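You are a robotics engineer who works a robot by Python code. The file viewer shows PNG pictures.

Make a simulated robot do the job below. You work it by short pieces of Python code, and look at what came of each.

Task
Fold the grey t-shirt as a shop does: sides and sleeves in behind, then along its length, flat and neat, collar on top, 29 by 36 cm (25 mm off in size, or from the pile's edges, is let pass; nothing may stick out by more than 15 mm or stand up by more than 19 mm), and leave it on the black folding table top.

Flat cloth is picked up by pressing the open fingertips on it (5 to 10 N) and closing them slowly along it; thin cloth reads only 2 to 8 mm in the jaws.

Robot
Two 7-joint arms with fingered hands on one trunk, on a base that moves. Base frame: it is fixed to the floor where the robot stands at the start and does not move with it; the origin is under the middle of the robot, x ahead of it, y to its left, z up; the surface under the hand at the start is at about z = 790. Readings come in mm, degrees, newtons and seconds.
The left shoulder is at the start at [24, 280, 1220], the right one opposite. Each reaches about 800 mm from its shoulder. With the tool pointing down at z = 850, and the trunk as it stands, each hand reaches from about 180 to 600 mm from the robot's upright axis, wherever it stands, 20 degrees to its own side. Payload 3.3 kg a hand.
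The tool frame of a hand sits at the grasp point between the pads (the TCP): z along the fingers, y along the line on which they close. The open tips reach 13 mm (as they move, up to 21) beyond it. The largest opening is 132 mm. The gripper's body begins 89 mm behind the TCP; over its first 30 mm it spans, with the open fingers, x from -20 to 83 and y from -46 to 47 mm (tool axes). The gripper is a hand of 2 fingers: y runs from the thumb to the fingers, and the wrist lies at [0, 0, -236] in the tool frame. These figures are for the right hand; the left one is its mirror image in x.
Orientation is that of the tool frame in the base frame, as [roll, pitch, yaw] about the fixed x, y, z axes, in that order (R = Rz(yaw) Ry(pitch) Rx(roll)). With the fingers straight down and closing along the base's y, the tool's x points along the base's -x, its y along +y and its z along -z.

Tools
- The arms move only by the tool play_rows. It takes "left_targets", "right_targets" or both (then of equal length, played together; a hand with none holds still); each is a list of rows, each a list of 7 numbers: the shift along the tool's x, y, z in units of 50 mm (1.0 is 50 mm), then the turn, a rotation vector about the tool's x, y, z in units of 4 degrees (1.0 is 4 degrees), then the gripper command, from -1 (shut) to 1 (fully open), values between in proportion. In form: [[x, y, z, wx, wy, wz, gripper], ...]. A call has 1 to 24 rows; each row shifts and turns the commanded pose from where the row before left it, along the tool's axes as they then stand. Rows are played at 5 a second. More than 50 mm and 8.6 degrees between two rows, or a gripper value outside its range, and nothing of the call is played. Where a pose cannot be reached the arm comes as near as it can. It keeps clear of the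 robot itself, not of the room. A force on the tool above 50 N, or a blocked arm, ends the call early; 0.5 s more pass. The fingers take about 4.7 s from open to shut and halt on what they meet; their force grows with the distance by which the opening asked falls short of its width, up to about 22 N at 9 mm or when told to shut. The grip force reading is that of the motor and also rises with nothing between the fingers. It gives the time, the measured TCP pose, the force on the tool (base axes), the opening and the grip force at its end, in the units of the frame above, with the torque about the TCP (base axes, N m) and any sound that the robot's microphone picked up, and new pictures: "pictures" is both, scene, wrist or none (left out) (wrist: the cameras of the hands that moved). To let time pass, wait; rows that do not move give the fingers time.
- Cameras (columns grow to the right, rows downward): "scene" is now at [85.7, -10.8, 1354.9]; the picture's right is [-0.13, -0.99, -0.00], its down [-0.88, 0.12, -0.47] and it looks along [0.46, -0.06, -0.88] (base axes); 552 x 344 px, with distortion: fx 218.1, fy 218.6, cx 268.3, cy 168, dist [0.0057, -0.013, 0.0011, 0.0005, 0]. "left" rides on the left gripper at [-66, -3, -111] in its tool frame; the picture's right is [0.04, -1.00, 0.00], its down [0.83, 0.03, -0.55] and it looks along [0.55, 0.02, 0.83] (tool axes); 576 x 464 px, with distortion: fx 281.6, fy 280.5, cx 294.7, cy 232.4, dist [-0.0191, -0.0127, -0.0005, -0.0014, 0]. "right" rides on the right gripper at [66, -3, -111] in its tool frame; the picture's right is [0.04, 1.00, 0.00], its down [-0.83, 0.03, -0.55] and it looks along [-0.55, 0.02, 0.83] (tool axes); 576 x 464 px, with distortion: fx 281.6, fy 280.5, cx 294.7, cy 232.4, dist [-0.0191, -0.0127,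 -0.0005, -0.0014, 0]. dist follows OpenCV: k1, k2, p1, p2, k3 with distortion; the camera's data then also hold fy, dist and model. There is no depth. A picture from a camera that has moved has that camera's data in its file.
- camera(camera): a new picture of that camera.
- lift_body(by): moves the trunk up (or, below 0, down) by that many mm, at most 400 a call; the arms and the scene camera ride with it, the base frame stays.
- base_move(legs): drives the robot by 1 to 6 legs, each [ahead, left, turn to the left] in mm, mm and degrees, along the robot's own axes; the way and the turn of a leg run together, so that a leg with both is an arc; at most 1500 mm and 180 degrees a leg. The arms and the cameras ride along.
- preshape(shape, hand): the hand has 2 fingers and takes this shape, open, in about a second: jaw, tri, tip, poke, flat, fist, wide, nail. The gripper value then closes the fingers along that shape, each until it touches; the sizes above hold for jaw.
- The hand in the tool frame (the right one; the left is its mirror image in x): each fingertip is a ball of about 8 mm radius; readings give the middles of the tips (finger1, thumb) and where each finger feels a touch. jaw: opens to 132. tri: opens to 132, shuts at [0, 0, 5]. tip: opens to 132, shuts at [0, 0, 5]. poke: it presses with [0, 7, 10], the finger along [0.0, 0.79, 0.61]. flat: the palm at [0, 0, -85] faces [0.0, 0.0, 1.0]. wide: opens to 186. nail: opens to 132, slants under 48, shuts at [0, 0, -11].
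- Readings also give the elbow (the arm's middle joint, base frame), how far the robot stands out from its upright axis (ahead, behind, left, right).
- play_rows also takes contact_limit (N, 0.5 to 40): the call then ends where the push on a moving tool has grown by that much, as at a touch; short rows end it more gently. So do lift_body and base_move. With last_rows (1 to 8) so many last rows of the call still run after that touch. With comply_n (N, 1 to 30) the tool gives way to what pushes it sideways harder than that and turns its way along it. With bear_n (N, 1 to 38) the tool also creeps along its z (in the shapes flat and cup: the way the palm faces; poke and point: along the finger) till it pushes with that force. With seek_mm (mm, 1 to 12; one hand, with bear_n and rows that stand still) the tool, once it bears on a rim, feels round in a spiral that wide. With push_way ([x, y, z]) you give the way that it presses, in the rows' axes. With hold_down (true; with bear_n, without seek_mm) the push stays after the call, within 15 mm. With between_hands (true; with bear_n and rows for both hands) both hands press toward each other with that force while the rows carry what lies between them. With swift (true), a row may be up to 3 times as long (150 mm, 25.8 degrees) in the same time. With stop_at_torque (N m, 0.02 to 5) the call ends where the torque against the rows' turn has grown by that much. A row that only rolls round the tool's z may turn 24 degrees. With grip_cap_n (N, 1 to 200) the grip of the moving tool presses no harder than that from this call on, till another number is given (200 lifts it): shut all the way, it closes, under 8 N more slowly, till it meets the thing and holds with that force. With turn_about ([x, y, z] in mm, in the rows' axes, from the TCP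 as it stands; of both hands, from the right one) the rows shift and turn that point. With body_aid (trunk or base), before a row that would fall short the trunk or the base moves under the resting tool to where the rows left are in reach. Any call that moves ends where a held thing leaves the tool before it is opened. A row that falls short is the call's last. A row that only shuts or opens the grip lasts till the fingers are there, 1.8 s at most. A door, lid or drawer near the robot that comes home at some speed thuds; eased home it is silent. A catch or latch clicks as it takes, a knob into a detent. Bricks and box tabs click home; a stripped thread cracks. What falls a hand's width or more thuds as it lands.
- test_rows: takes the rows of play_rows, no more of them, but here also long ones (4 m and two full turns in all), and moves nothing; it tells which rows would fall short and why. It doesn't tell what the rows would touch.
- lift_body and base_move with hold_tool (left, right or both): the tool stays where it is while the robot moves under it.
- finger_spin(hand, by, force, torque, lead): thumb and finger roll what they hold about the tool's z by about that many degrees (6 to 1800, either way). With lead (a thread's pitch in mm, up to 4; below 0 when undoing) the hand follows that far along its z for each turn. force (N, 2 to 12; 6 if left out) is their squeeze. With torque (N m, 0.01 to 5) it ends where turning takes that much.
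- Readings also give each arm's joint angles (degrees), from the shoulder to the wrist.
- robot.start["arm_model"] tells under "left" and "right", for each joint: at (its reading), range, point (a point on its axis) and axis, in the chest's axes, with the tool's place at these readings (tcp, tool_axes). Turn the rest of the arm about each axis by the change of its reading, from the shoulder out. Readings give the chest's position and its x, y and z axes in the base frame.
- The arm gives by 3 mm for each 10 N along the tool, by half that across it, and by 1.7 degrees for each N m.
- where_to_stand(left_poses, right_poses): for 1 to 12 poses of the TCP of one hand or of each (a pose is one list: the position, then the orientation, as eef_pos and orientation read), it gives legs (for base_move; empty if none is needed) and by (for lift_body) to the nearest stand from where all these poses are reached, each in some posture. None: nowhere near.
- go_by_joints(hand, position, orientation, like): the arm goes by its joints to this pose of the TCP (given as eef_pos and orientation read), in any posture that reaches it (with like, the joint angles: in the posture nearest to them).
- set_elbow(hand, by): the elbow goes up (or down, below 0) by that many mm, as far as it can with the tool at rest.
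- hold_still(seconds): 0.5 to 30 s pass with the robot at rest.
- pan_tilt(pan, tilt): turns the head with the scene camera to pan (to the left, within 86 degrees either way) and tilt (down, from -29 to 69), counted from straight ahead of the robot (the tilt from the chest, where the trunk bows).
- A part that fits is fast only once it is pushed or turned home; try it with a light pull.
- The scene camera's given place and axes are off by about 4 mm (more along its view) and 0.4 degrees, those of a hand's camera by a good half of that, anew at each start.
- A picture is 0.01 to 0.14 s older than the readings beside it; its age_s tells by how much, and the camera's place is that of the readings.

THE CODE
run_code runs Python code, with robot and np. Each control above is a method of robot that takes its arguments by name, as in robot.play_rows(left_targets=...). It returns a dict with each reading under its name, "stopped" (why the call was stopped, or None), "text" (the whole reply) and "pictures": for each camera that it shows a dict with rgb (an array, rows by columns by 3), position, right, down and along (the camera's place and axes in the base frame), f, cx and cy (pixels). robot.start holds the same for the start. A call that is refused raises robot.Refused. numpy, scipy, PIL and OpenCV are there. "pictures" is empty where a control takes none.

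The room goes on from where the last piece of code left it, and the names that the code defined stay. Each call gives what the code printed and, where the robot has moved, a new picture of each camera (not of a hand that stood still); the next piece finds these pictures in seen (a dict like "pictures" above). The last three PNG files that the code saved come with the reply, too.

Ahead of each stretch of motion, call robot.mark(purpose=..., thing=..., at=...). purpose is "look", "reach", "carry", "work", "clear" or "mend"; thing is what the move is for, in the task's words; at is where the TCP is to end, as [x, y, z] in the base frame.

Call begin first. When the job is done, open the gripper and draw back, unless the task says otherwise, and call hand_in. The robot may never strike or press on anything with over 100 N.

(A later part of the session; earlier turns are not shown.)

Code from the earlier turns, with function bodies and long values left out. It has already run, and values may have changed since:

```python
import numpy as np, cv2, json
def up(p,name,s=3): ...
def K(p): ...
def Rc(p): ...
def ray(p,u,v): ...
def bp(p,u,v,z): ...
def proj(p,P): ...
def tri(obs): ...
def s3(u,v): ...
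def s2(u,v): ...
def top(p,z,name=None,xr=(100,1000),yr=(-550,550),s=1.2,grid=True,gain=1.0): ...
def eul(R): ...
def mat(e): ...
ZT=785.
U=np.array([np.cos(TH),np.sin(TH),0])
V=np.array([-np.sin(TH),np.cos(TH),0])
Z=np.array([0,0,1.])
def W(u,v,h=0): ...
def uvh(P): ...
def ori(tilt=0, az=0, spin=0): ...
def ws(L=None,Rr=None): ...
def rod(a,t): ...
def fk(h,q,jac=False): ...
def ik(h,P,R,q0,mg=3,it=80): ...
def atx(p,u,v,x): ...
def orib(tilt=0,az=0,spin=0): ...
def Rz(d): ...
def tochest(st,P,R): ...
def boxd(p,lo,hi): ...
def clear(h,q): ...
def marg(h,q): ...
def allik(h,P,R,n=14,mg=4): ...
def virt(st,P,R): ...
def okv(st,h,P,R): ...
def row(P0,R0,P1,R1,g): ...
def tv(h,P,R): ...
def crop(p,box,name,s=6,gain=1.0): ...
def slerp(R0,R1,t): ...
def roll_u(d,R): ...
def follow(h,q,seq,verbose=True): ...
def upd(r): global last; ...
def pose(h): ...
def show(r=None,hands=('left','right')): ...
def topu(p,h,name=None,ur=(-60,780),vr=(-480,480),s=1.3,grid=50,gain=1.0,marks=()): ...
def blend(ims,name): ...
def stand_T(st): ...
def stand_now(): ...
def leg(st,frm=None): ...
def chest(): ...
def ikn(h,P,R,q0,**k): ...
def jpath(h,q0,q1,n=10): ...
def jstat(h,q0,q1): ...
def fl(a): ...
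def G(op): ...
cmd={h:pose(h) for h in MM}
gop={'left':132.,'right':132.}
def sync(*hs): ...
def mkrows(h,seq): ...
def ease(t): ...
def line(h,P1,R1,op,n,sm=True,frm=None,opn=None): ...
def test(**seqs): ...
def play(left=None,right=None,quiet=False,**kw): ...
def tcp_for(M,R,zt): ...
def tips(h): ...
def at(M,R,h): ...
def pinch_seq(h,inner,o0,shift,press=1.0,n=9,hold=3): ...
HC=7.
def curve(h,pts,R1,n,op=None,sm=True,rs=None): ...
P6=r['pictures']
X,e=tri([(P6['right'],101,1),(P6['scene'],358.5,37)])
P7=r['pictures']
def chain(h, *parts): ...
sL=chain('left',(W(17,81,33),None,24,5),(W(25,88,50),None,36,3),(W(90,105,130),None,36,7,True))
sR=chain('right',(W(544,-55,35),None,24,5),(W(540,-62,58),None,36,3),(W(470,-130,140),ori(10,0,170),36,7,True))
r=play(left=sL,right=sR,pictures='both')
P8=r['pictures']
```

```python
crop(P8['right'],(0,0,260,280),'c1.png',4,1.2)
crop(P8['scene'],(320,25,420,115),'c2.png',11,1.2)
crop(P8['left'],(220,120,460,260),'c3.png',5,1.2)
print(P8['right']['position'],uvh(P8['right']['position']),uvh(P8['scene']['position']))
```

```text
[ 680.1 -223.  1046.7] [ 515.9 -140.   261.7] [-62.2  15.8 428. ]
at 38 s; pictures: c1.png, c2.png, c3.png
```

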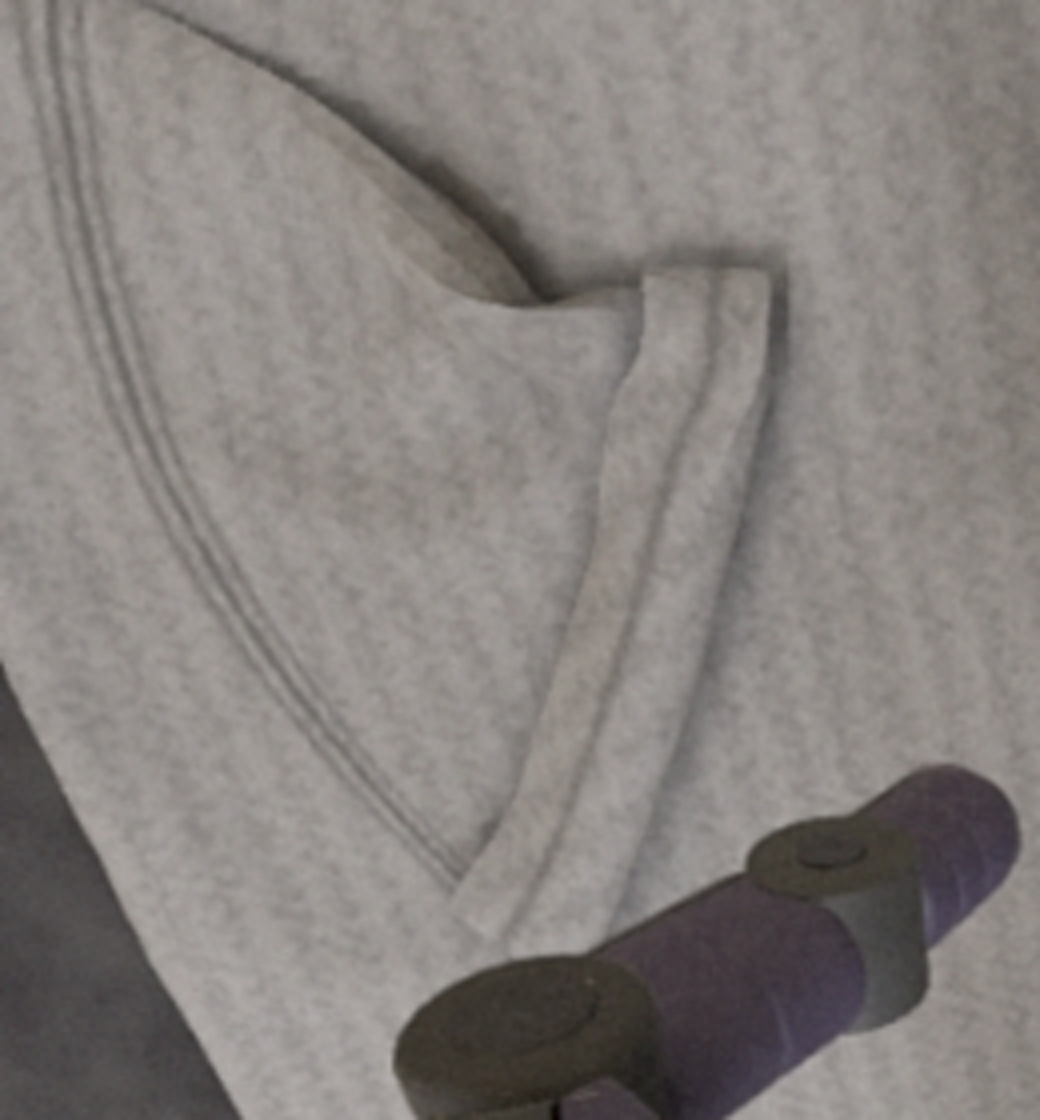

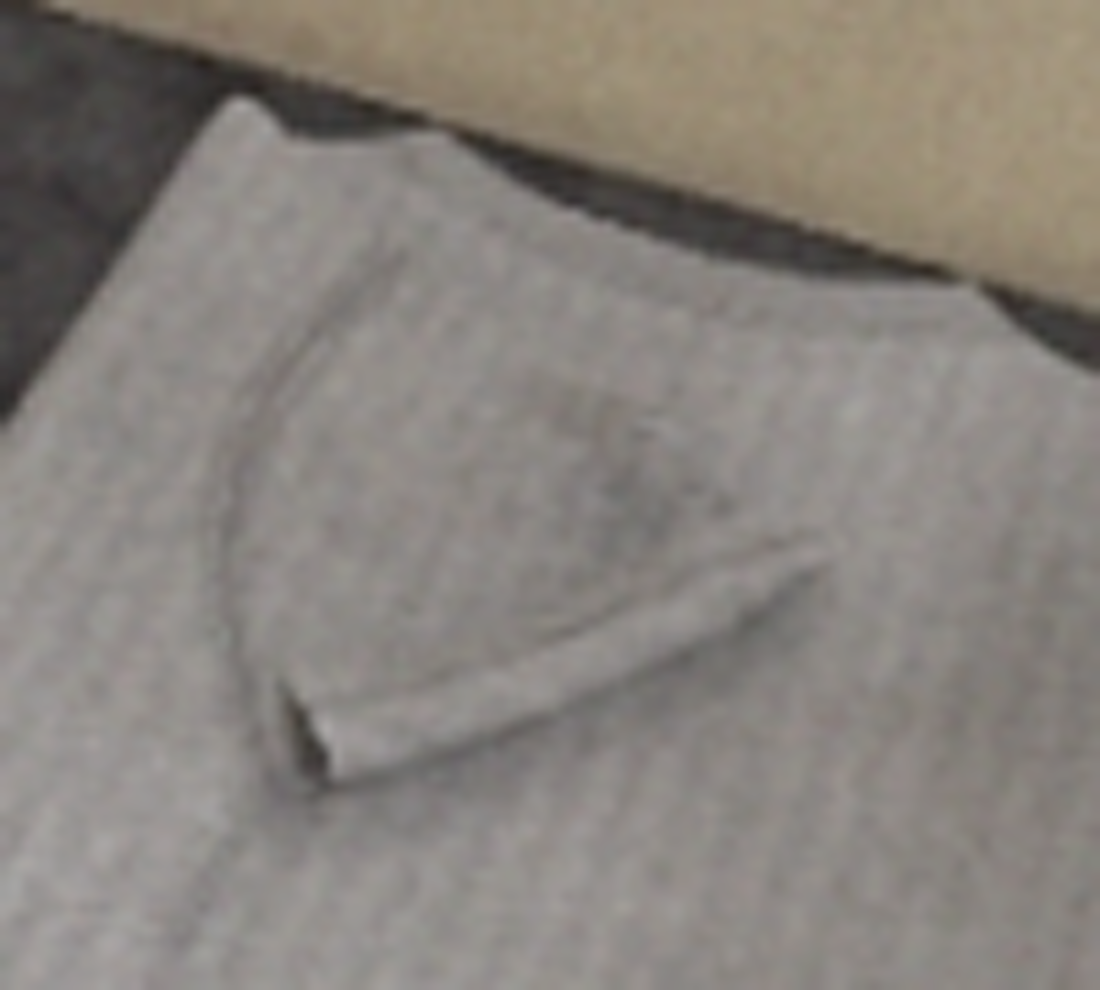

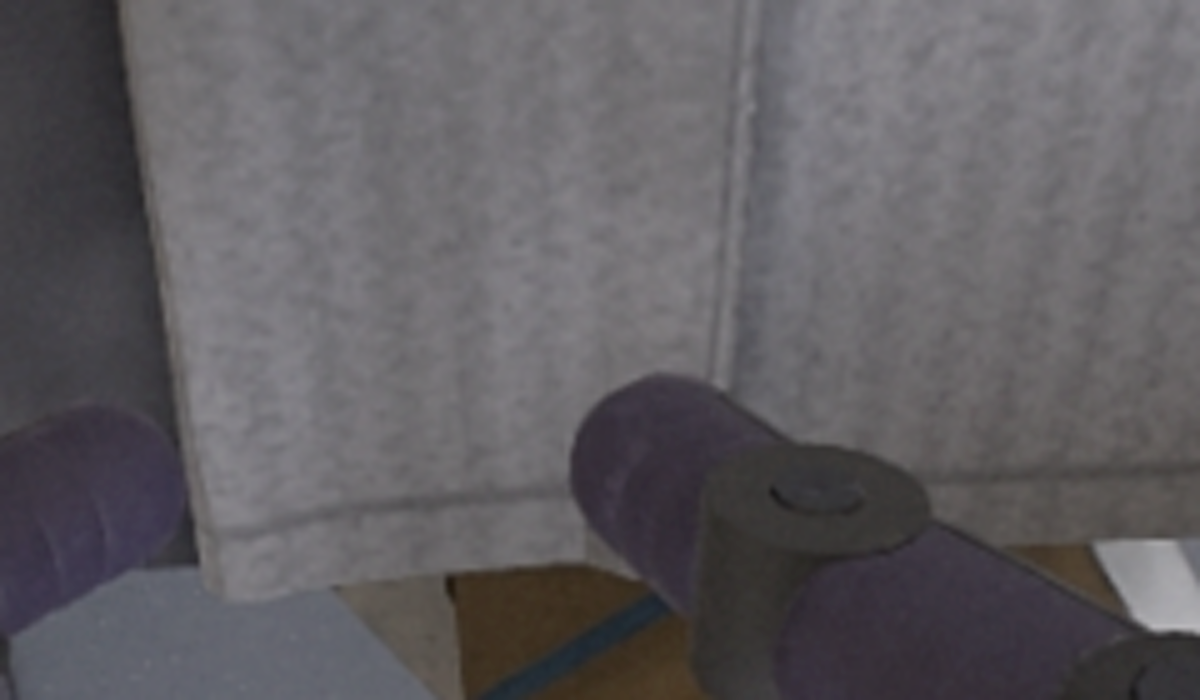

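```python
def cpx(box,s,x,y): return (box[0]+(x+.5)/s-.5,box[1]+(y+.5)/s-.5)
b1=(0,0);b2=(320,25)
X,e=tri([(P8['right'],*cpx(b1,4,452,915)),(P8['scene'],*cpx(b2,11,280,675))]);print('low corner',uvh(X),e)
X,e=tri([(P8['right'],*cpx(b1,4,768,272)),(P8['scene'],*cpx(b2,11,835,540))]);print('top loop',uvh(X),e)
topu(P8['right'],14,'t2.png',(370,640),(-130,170),4,10)
```

```text
low corner [437.1  49.7  21.5] [array([0.7, 0. ]), array([-0.1, -0.2])]
top loop [557.5 -59.3  13.9] [array([0.3, 0.1]), array([-0.1, -0. ])]
at 38 s; pictures: t2.png
```

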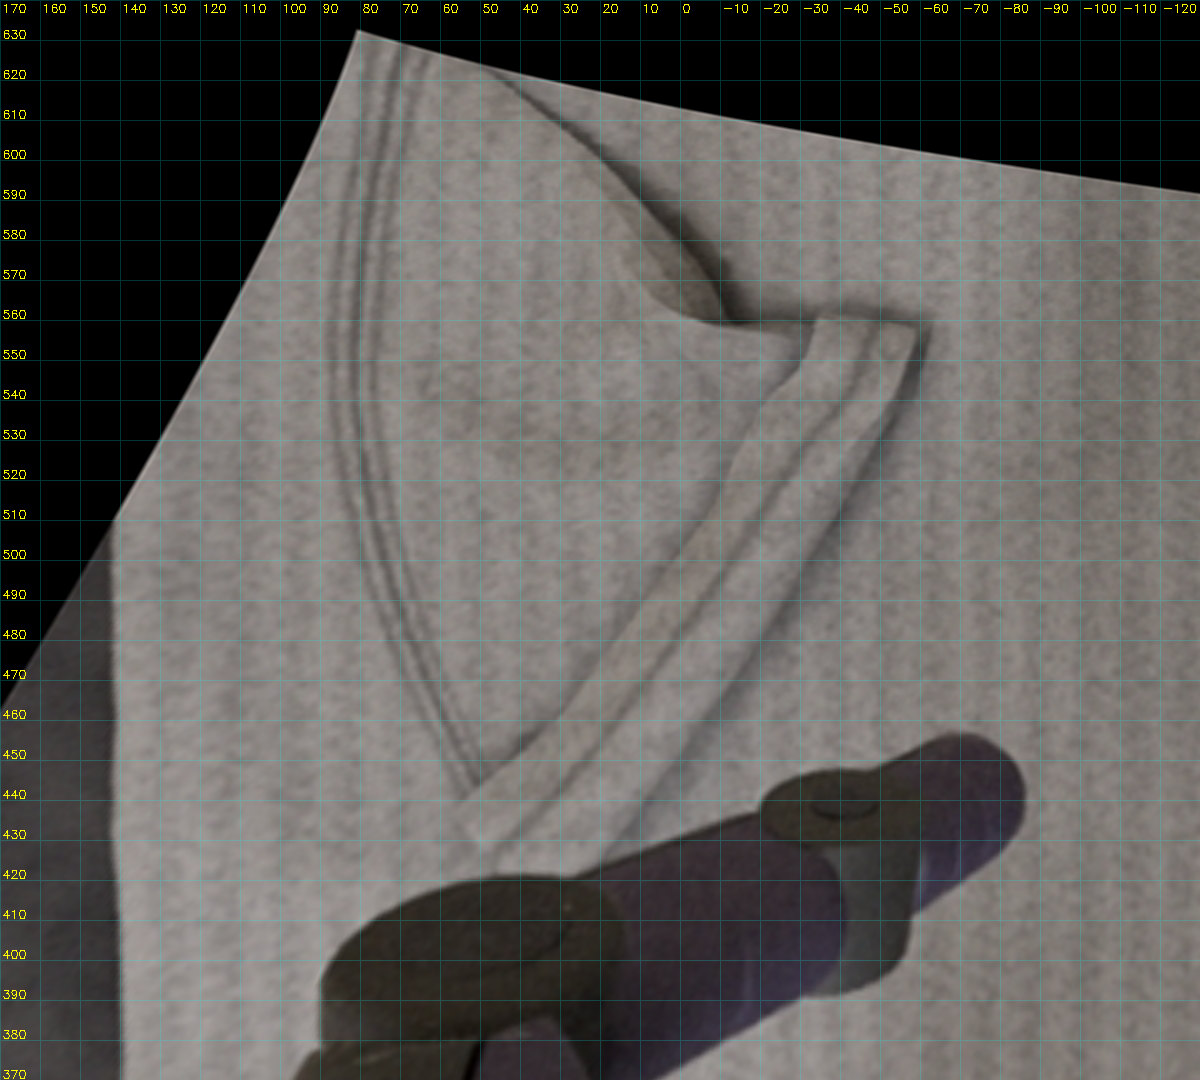

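```python
Rb=ori(28,50,230);dS=-0.58*U-0.81*V
M0=W(497,5,0)-dS*24
s1=curve('right',[at(W(495,-30,0),Rb,85),at(M0,Rb,36)],Rb,12,op=68)
frm=s1[-1]
s2=line('right',at(M0,Rb,20.5),Rb,68,3,True,frm)
rr=test(right=s1+s2)
if 'every row' in rr['text']:
    robot.mark(purpose='mend',thing='grey t-shirt, brush the left cuff flat',at=fl(at(M0+dS*90,Rb,21)))
    r=play(right=s1+s2,pictures='both');print(tips('right'))
    r=play(right=line('right',at(M0+dS*55,Rb,20.5),None,None,9,False),pictures='both');print(tips('right'))
```

```text
every row is in reach
right fingertips at the last pose, as now bent (base frame): [[723.0, -81.0, 806.0], [689.0, -40.0, 806.0]]
t 41.6 stopped None base [44.0, 9.3, 24.1] chest [63.3, 14.0, 1079.2]
  right [508.9  22.8  24.9] ori [179.9, -28.0, 39.3] F [0.1, -0.6, 0.6] open 67.7 gf 0.0 tips [[-0.7, 41.4, 4.6], [-0.1, -42.1, 4.4]] q [115.3, 41.1, -128.0, 86.1, -42.9, 2.7, -147.6]
[array([541.6,  -2.5,  20.6]), array([477.8,  51.3,  20.9])]
t 43.9 stopped None base [44.0, 9.3, 24.1] chest [63.0, 13.6, 1080.0]
  right [477.3 -22.2  24.4] ori [179.8, -28.0, 39.3] F [0.4, -0.3, 0.9] open 67.7 gf 0.0 tips [[-0.7, 41.4, 4.6], [-0.1, -42.1, 4.4]] q [117.4, 52.3, -125.5, 100.5, -47.2, -4.3, -148.1]
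[array([510.1, -47.6,  20.1]), array([446.3,   6.3,  20.3])]
at 44 s; pictures: scene, right
```

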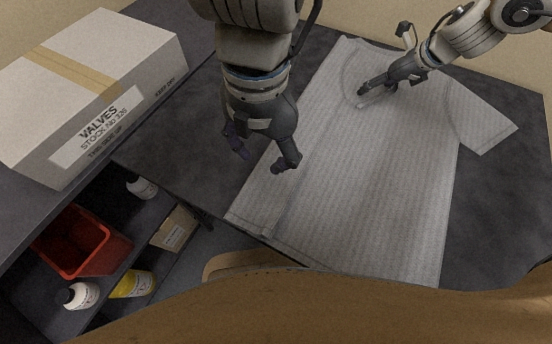

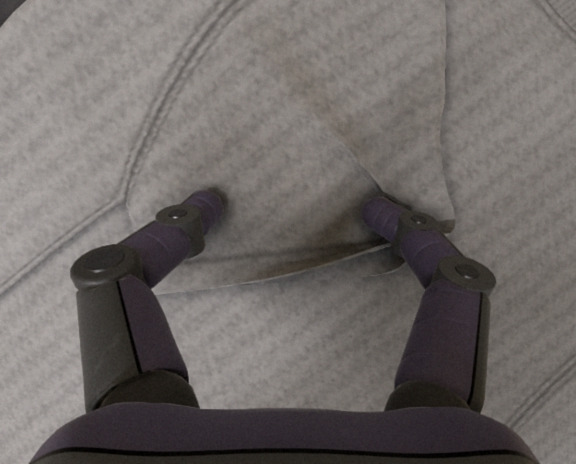

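```python
P9=dict(seen)
crop(P9['right'],(100,60,500,340),'c1.png',3,1.2)
crop(P9['scene'],(320,25,440,125),'c2.png',9,1.2)
topu(P9['right'],11,'t2.png',(370,660),(-130,170),3.6,10)
```

```text
at 44 s; pictures: c1.png, c2.png, t2.png
```

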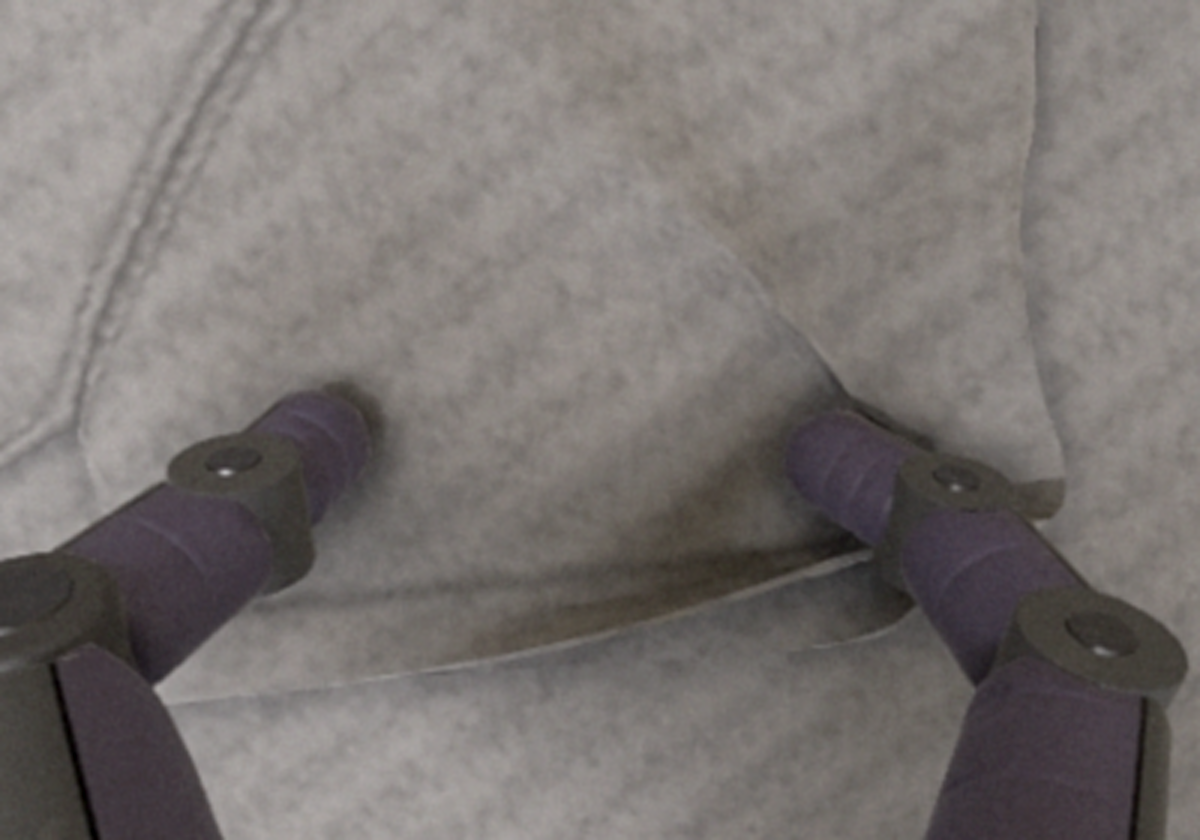

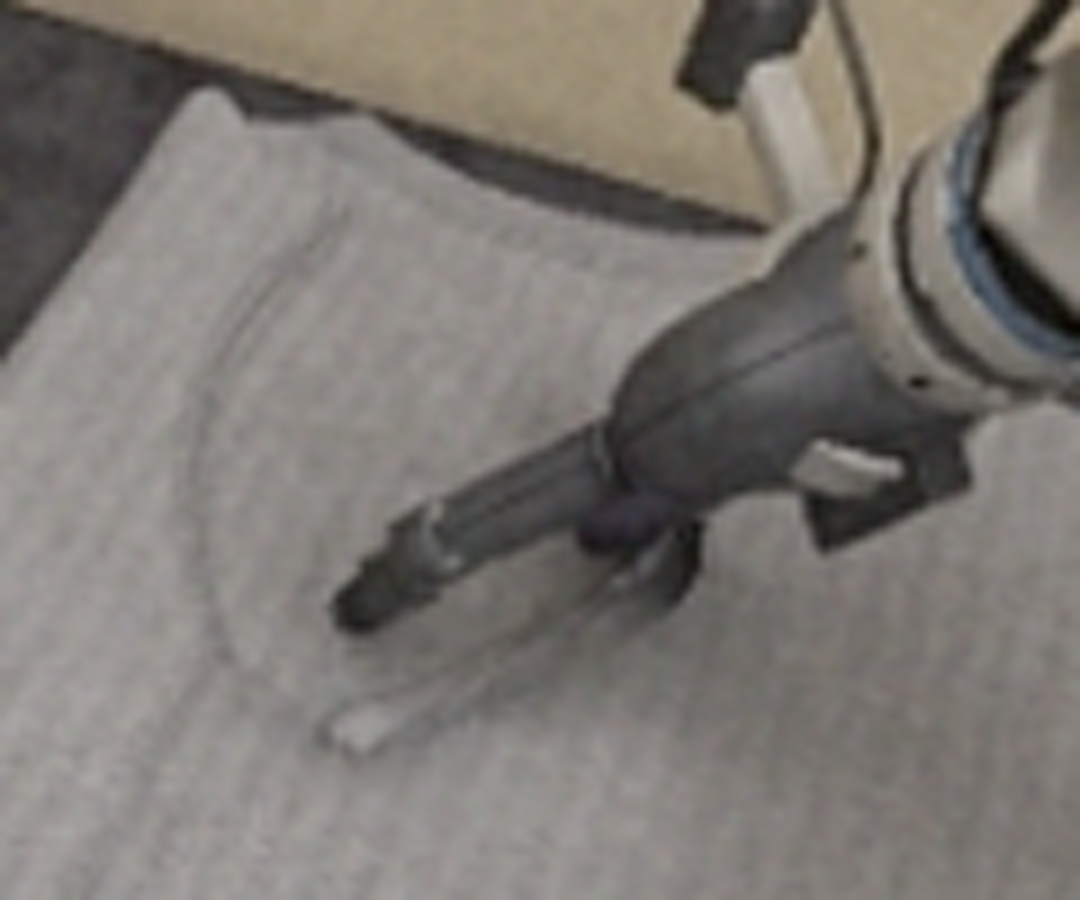

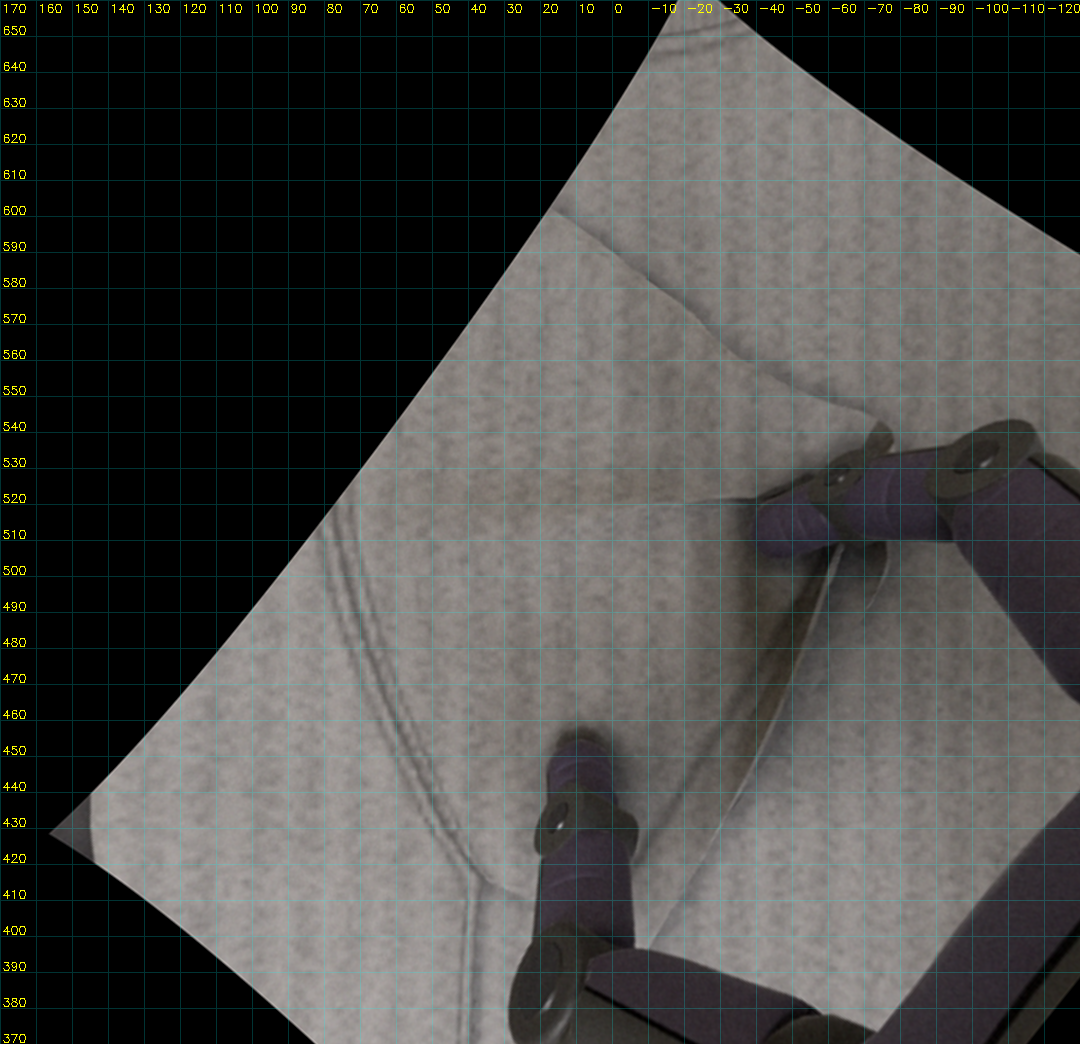

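```python
Pc=cmd['right'][0]
r=play(right=line('right',Pc+(-0.35*U-0.94*V)*22+Z*1.5,None,None,5,False),pictures='both');print(tips('right'))
P9=r['pictures']
crop(P9['right'],(100,60,500,340),'c1.png',3,1.2)
crop(P9['scene'],(320,25,440,125),'c2.png',9,1.2)
```

```text
t 45.8 stopped None base [44.0, 9.3, 24.1] chest [62.9, 13.4, 1080.0]
  right [469.7 -42.9  26.1] ori [179.8, -28.0, 39.3] F [0.3, -0.1, 0.2] open 67.7 gf 0.0 tips [[-0.7, 41.4, 4.6], [-0.1, -42.1, 4.4]] q [119.2, 56.8, -126.0, 104.7, -48.5, -5.4, -149.2]
[array([502.4, -68.2,  21.8]), array([438.7, -14.3,  22. ])]
at 46 s; pictures: scene, right, c1.png, c2.png
```

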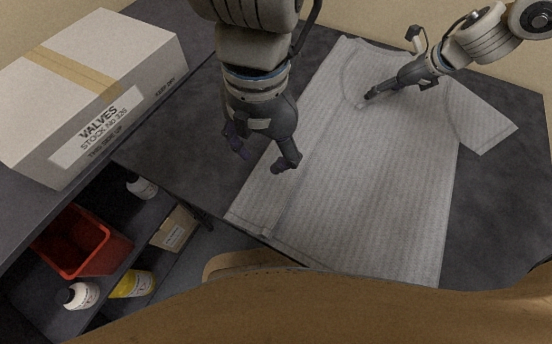

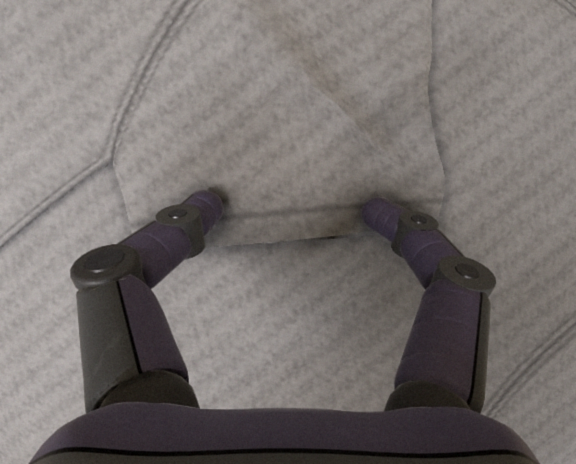

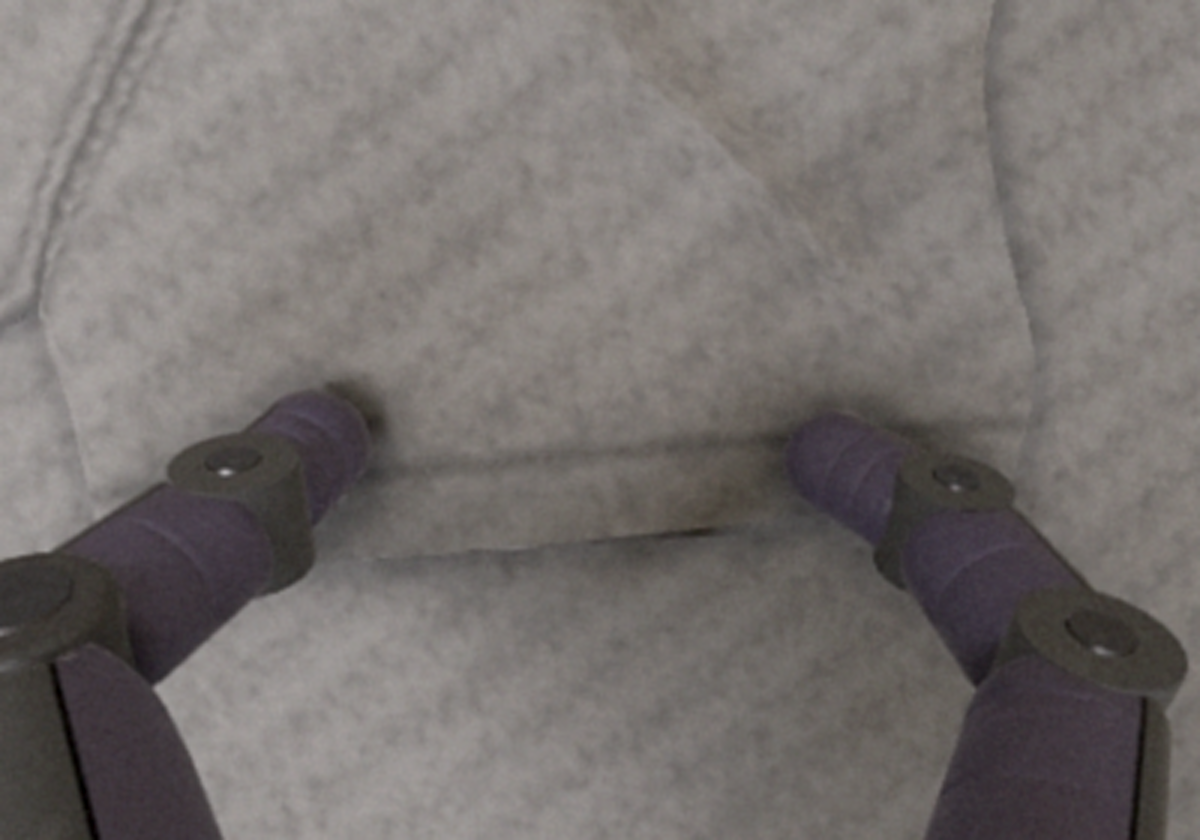

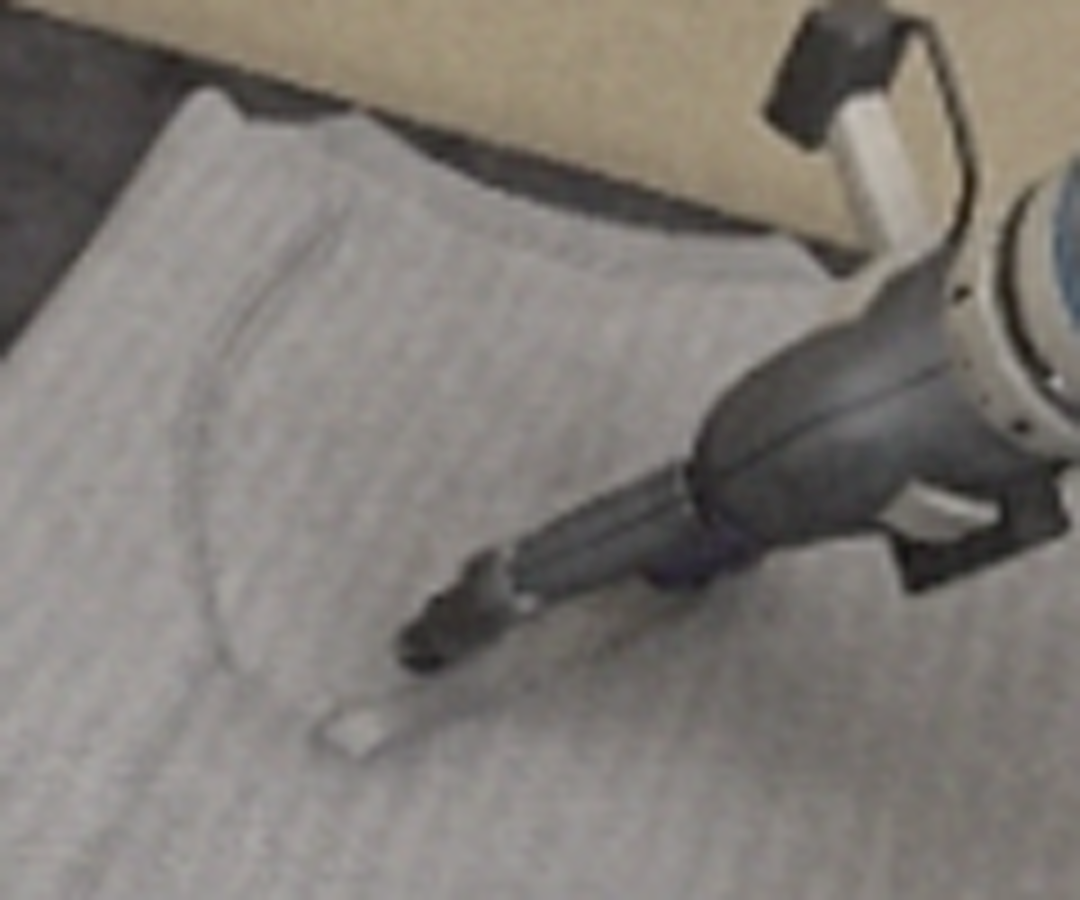

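```python
Pc=cmd['right'][0]
sR=curve('right',[Pc+(-0.35*U-0.94*V)*12+Z*22,W(400,-70,105),W(230,-40,140)],ori(0,0,240),14,op=34,rs=lambda s:ease(min(1,max(0,(s-.1)/.9))))
sL=line('left',W(165,385,175),ori(25,35,32),34,14)
rr=test(left=sL,right=sR)
if 'every row' in rr['text']:
    robot.mark(purpose='clear',thing='grey t-shirt, left sleeve',at=fl(sR[-1][0]))
    r=play(left=sL,right=sR,pictures='both')
    topu(r['pictures']['scene'],HC,'t1.png',(-60,760),(-480,480),1.3,50)
```

```text
every row is in reach
left fingertips at the last pose, as now bent (base frame): [[427.0, 384.0, 955.0], [446.0, 336.0, 955.0]]
right fingertips at the last pose, as now bent (base frame): [[450.0, -99.0, 920.0], [386.0, -44.0, 920.0]]
t 49.7 stopped None base [44.0, 9.3, 24.1] chest [62.5, 15.3, 1078.7]
  left [164.5 384.8 174.7] ori [178.5, 25.0, -159.3] F [-0.5, -0.3, 0.6] open 32.9 gf 0.2 tips [[-0.2, 24.6, 6.0], [0.0, -25.9, 4.8]] q [134.2, 16.0, -112.1, 97.1, -70.4, 12.0, -102.8]
  right [229.6 -40.2 139.6] ori [-180.0, -0.1, 49.3] F [0.0, -0.4, 0.1] open 34.3 gf 0.0 tips [[0.5, 25.2, 5.0], [0.0, -26.6, 4.2]] q [141.0, 33.5, -110.2, 129.1, -70.7, 33.9, -110.6]
at 50 s; pictures: scene, right, left, t1.png
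```

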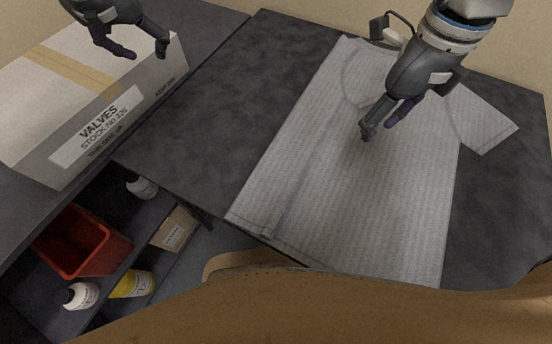

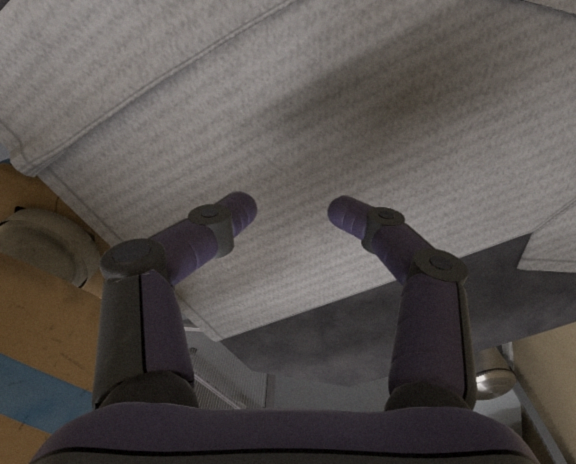

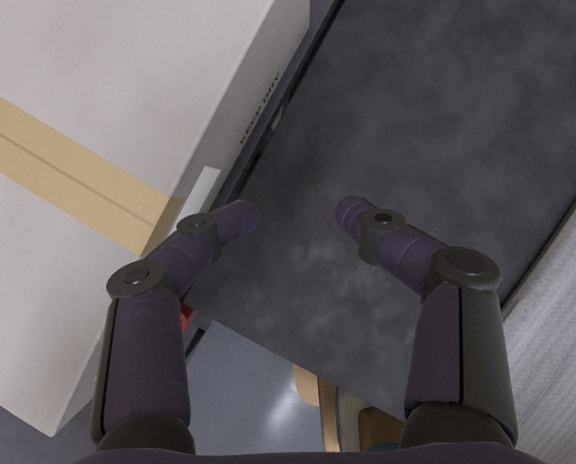

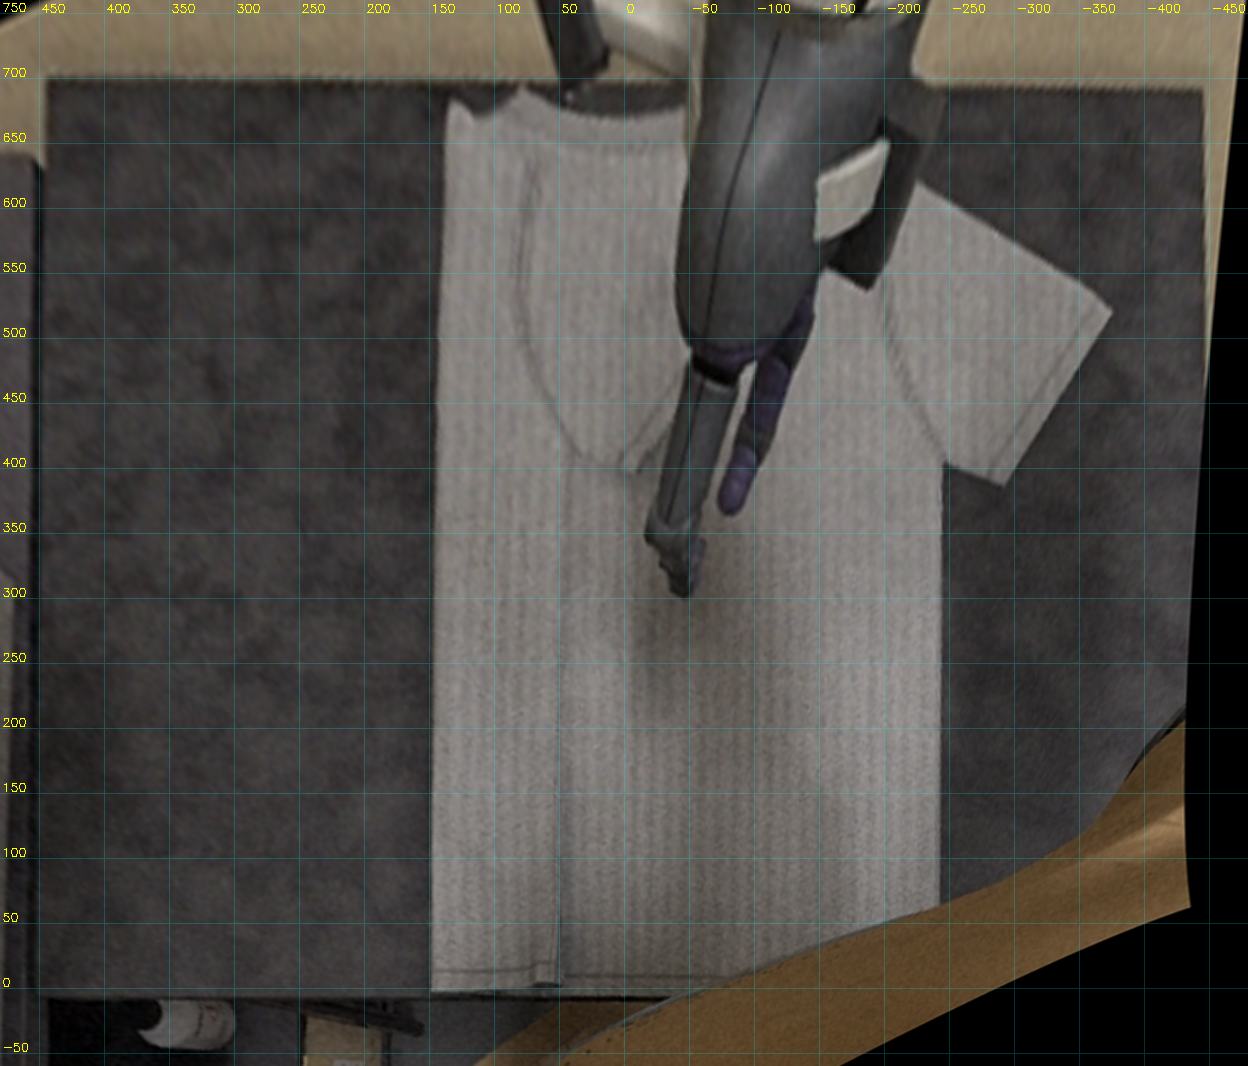

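```python
stC=(-152,-75,-35,-140)
robot.mark(purpose='reach',thing='grey t-shirt, right sleeve and hem corner',at=fl(W(348,-230,175)))
r=upd(robot.base_move(legs=[leg(stC)]));show();print(np.array(stand_now()));sync()
P10={k:robot.camera(camera=k)['pictures'][k] for k in ('scene','left','right')}
topu(P10['scene'],HC,'t1.png',(-60,760),(-480,480),1.3,50)
topu(P10['left'],HC,'t2.png',(100,760),(-480,200),1.5,20)
```

```text
t 53.0 stopped None base [37.7, -31.4, -45.5] chest [50.2, -48.7, 1078.7]
  left [ 350.9 -228.9  175.4] ori [178.5, 25.0, 130.9] F [-0.9, 0.1, 0.4] open 32.9 gf 0.0 tips [[-0.2, 24.6, 6.0], [0.0, -25.9, 4.8]] q [134.2, 16.0, -112.2, 96.9, -70.5, 12.1, -103.0]
  right [ -25.8 -436.8  139.5] ori [180.0, -0.2, -20.4] F [-0.4, -0.2, 0.3] open 34.3 gf 0.1 tips [[0.5, 25.2, 5.0], [0.0, -26.6, 4.2]] q [141.0, 33.5, -110.2, 129.1, -70.7, 33.9, -110.6]
[-151.2  -73.3  -34.6 -140.6]
at 53 s; pictures: scene, right, left, t1.png, t2.png
```

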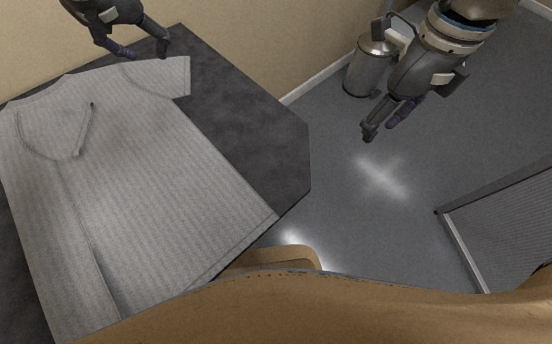

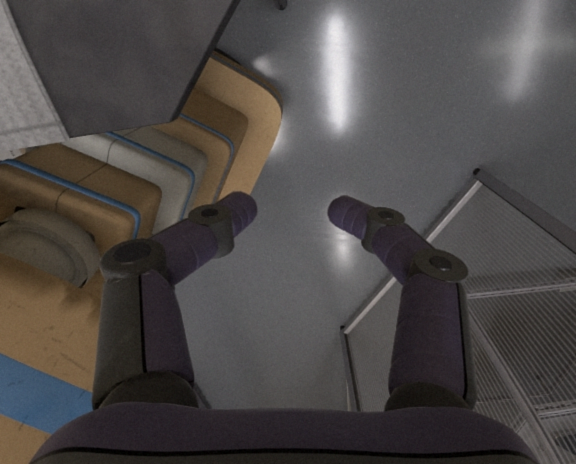

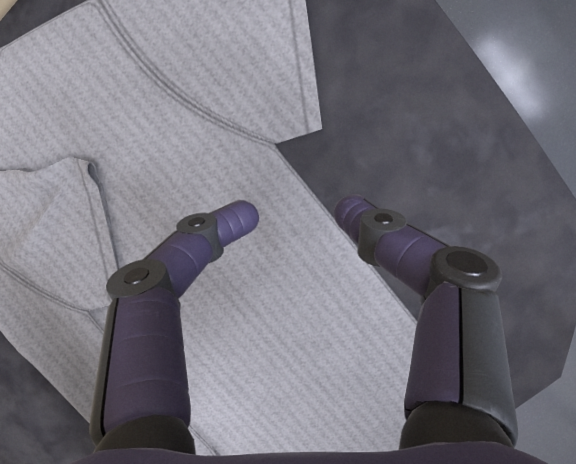

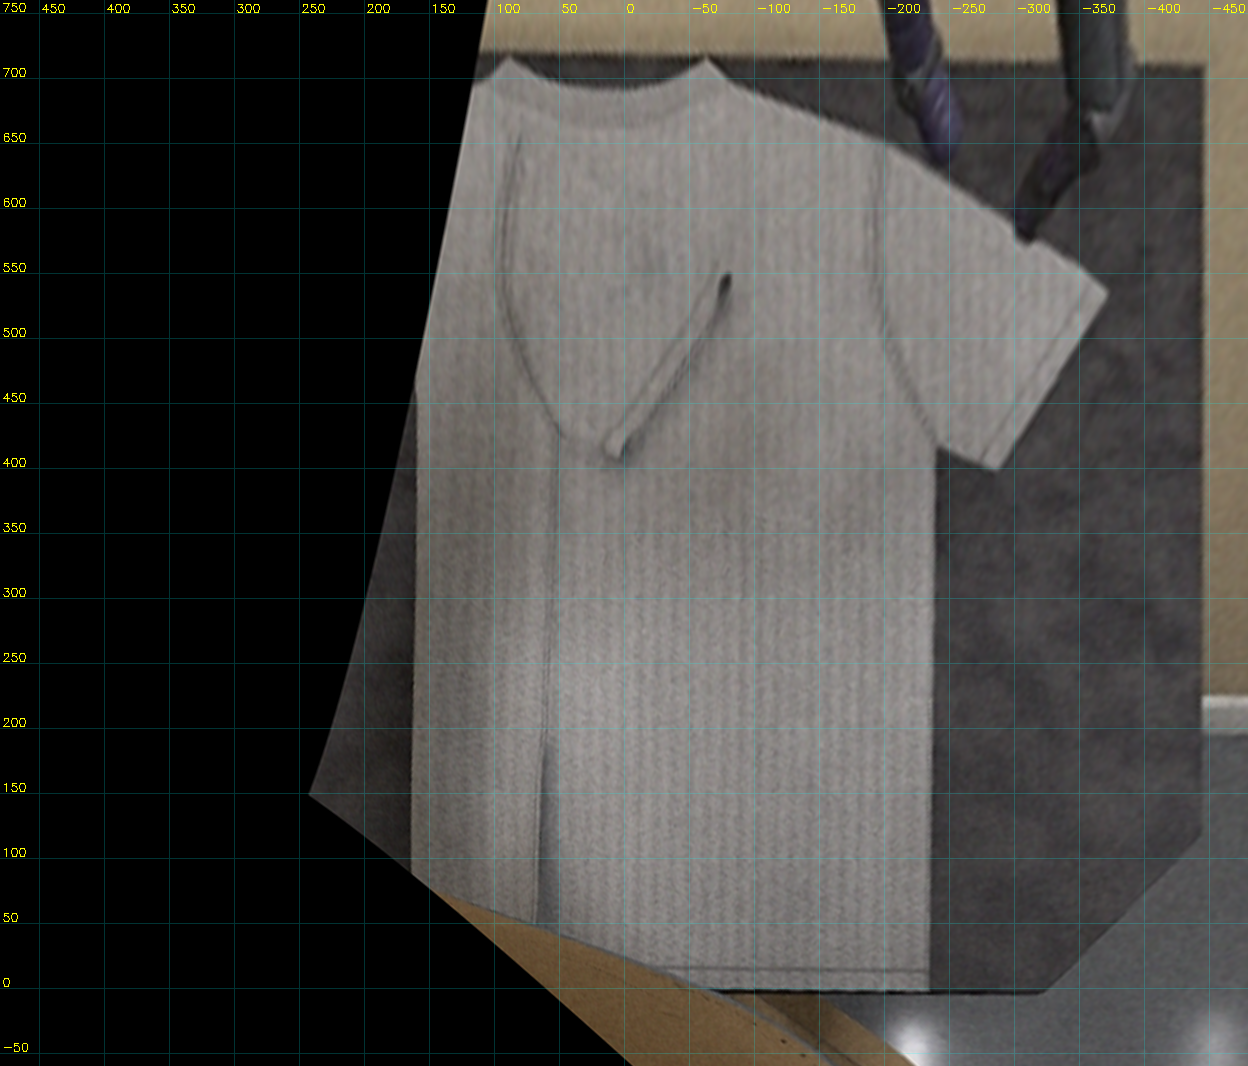

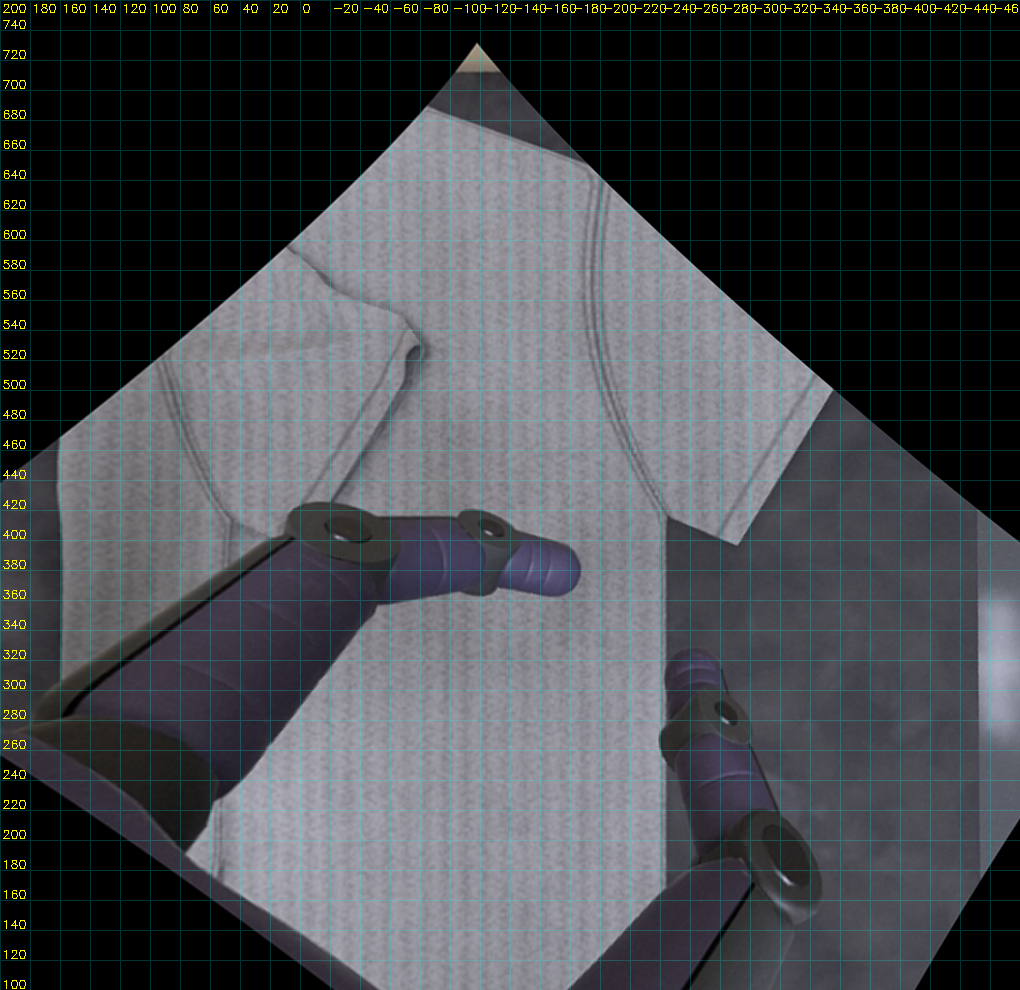

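```python
Rg0=ori(47,-38,-38);Rh0=ori(0,0,180)
ML=W(535,-344,0);MR=W(18,-211,0)
sL=line('left',at(ML,Rg0,42),Rg0,32,13)
sR=curve('right',[W(5,-300,112),at(MR,Rh0,42)],Rh0,13,op=32)
rr=test(left=sL,right=sR)
if 'every row' in rr['text']:
    robot.mark(purpose='reach',thing='grey t-shirt, right sleeve and hem corner',at=fl(sL[-1][0]))
    r=play(left=sL,right=sR,pictures='both');P11=r['pictures']
    print(tips('left'),tips('right'))
    blend([topu(P11['right'],7,None,(-30,110),(-300,-160),4,10,marks=[t[:2] for t in tips('right')]),topu(P11['left'],7,None,(470,610),(-420,-280),4,10,marks=[t[:2] for t in tips('left')])],'t2.png')
```

```text
every row is in reach
left fingertips at the last pose, as now bent (base frame): [[681.0, -411.0, 826.0], [642.0, -444.0, 827.0]]
right fingertips at the last pose, as now bent (base frame): [[173.0, -223.0, 827.0], [183.0, -173.0, 828.0]]
t 56.8 stopped None base [37.8, -31.3, -45.4] chest [51.9, -47.8, 1079.3]
  left [ 533.7 -340.7   45.3] ori [180.0, 47.1, 131.2] F [-0.9, 0.8, 0.5] open 31.2 gf 0.1 tips [[0.1, 24.3, 6.0], [0.0, -24.5, 5.6]] q [102.0, 6.3, -124.2, 51.9, -35.9, -9.6, -129.8]
  right [  18.2 -210.5   46.8] ori [179.7, 0.1, -11.1] F [-0.2, 0.1, -0.4] open 31.9 gf 0.1 tips [[0.0, 23.9, 5.8], [0.3, -25.3, 4.2]] q [126.8, -12.2, -100.1, 120.7, -58.9, 18.7, -79.2]
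[array([ 552. , -324.2,   41.1]), array([ 521.8, -362.6,   41.5])] [array([  18.1, -234.5,   41.1]), array([  18.6, -185.3,   42.5])]
at 57 s; pictures: scene, right, left, t2.png
```

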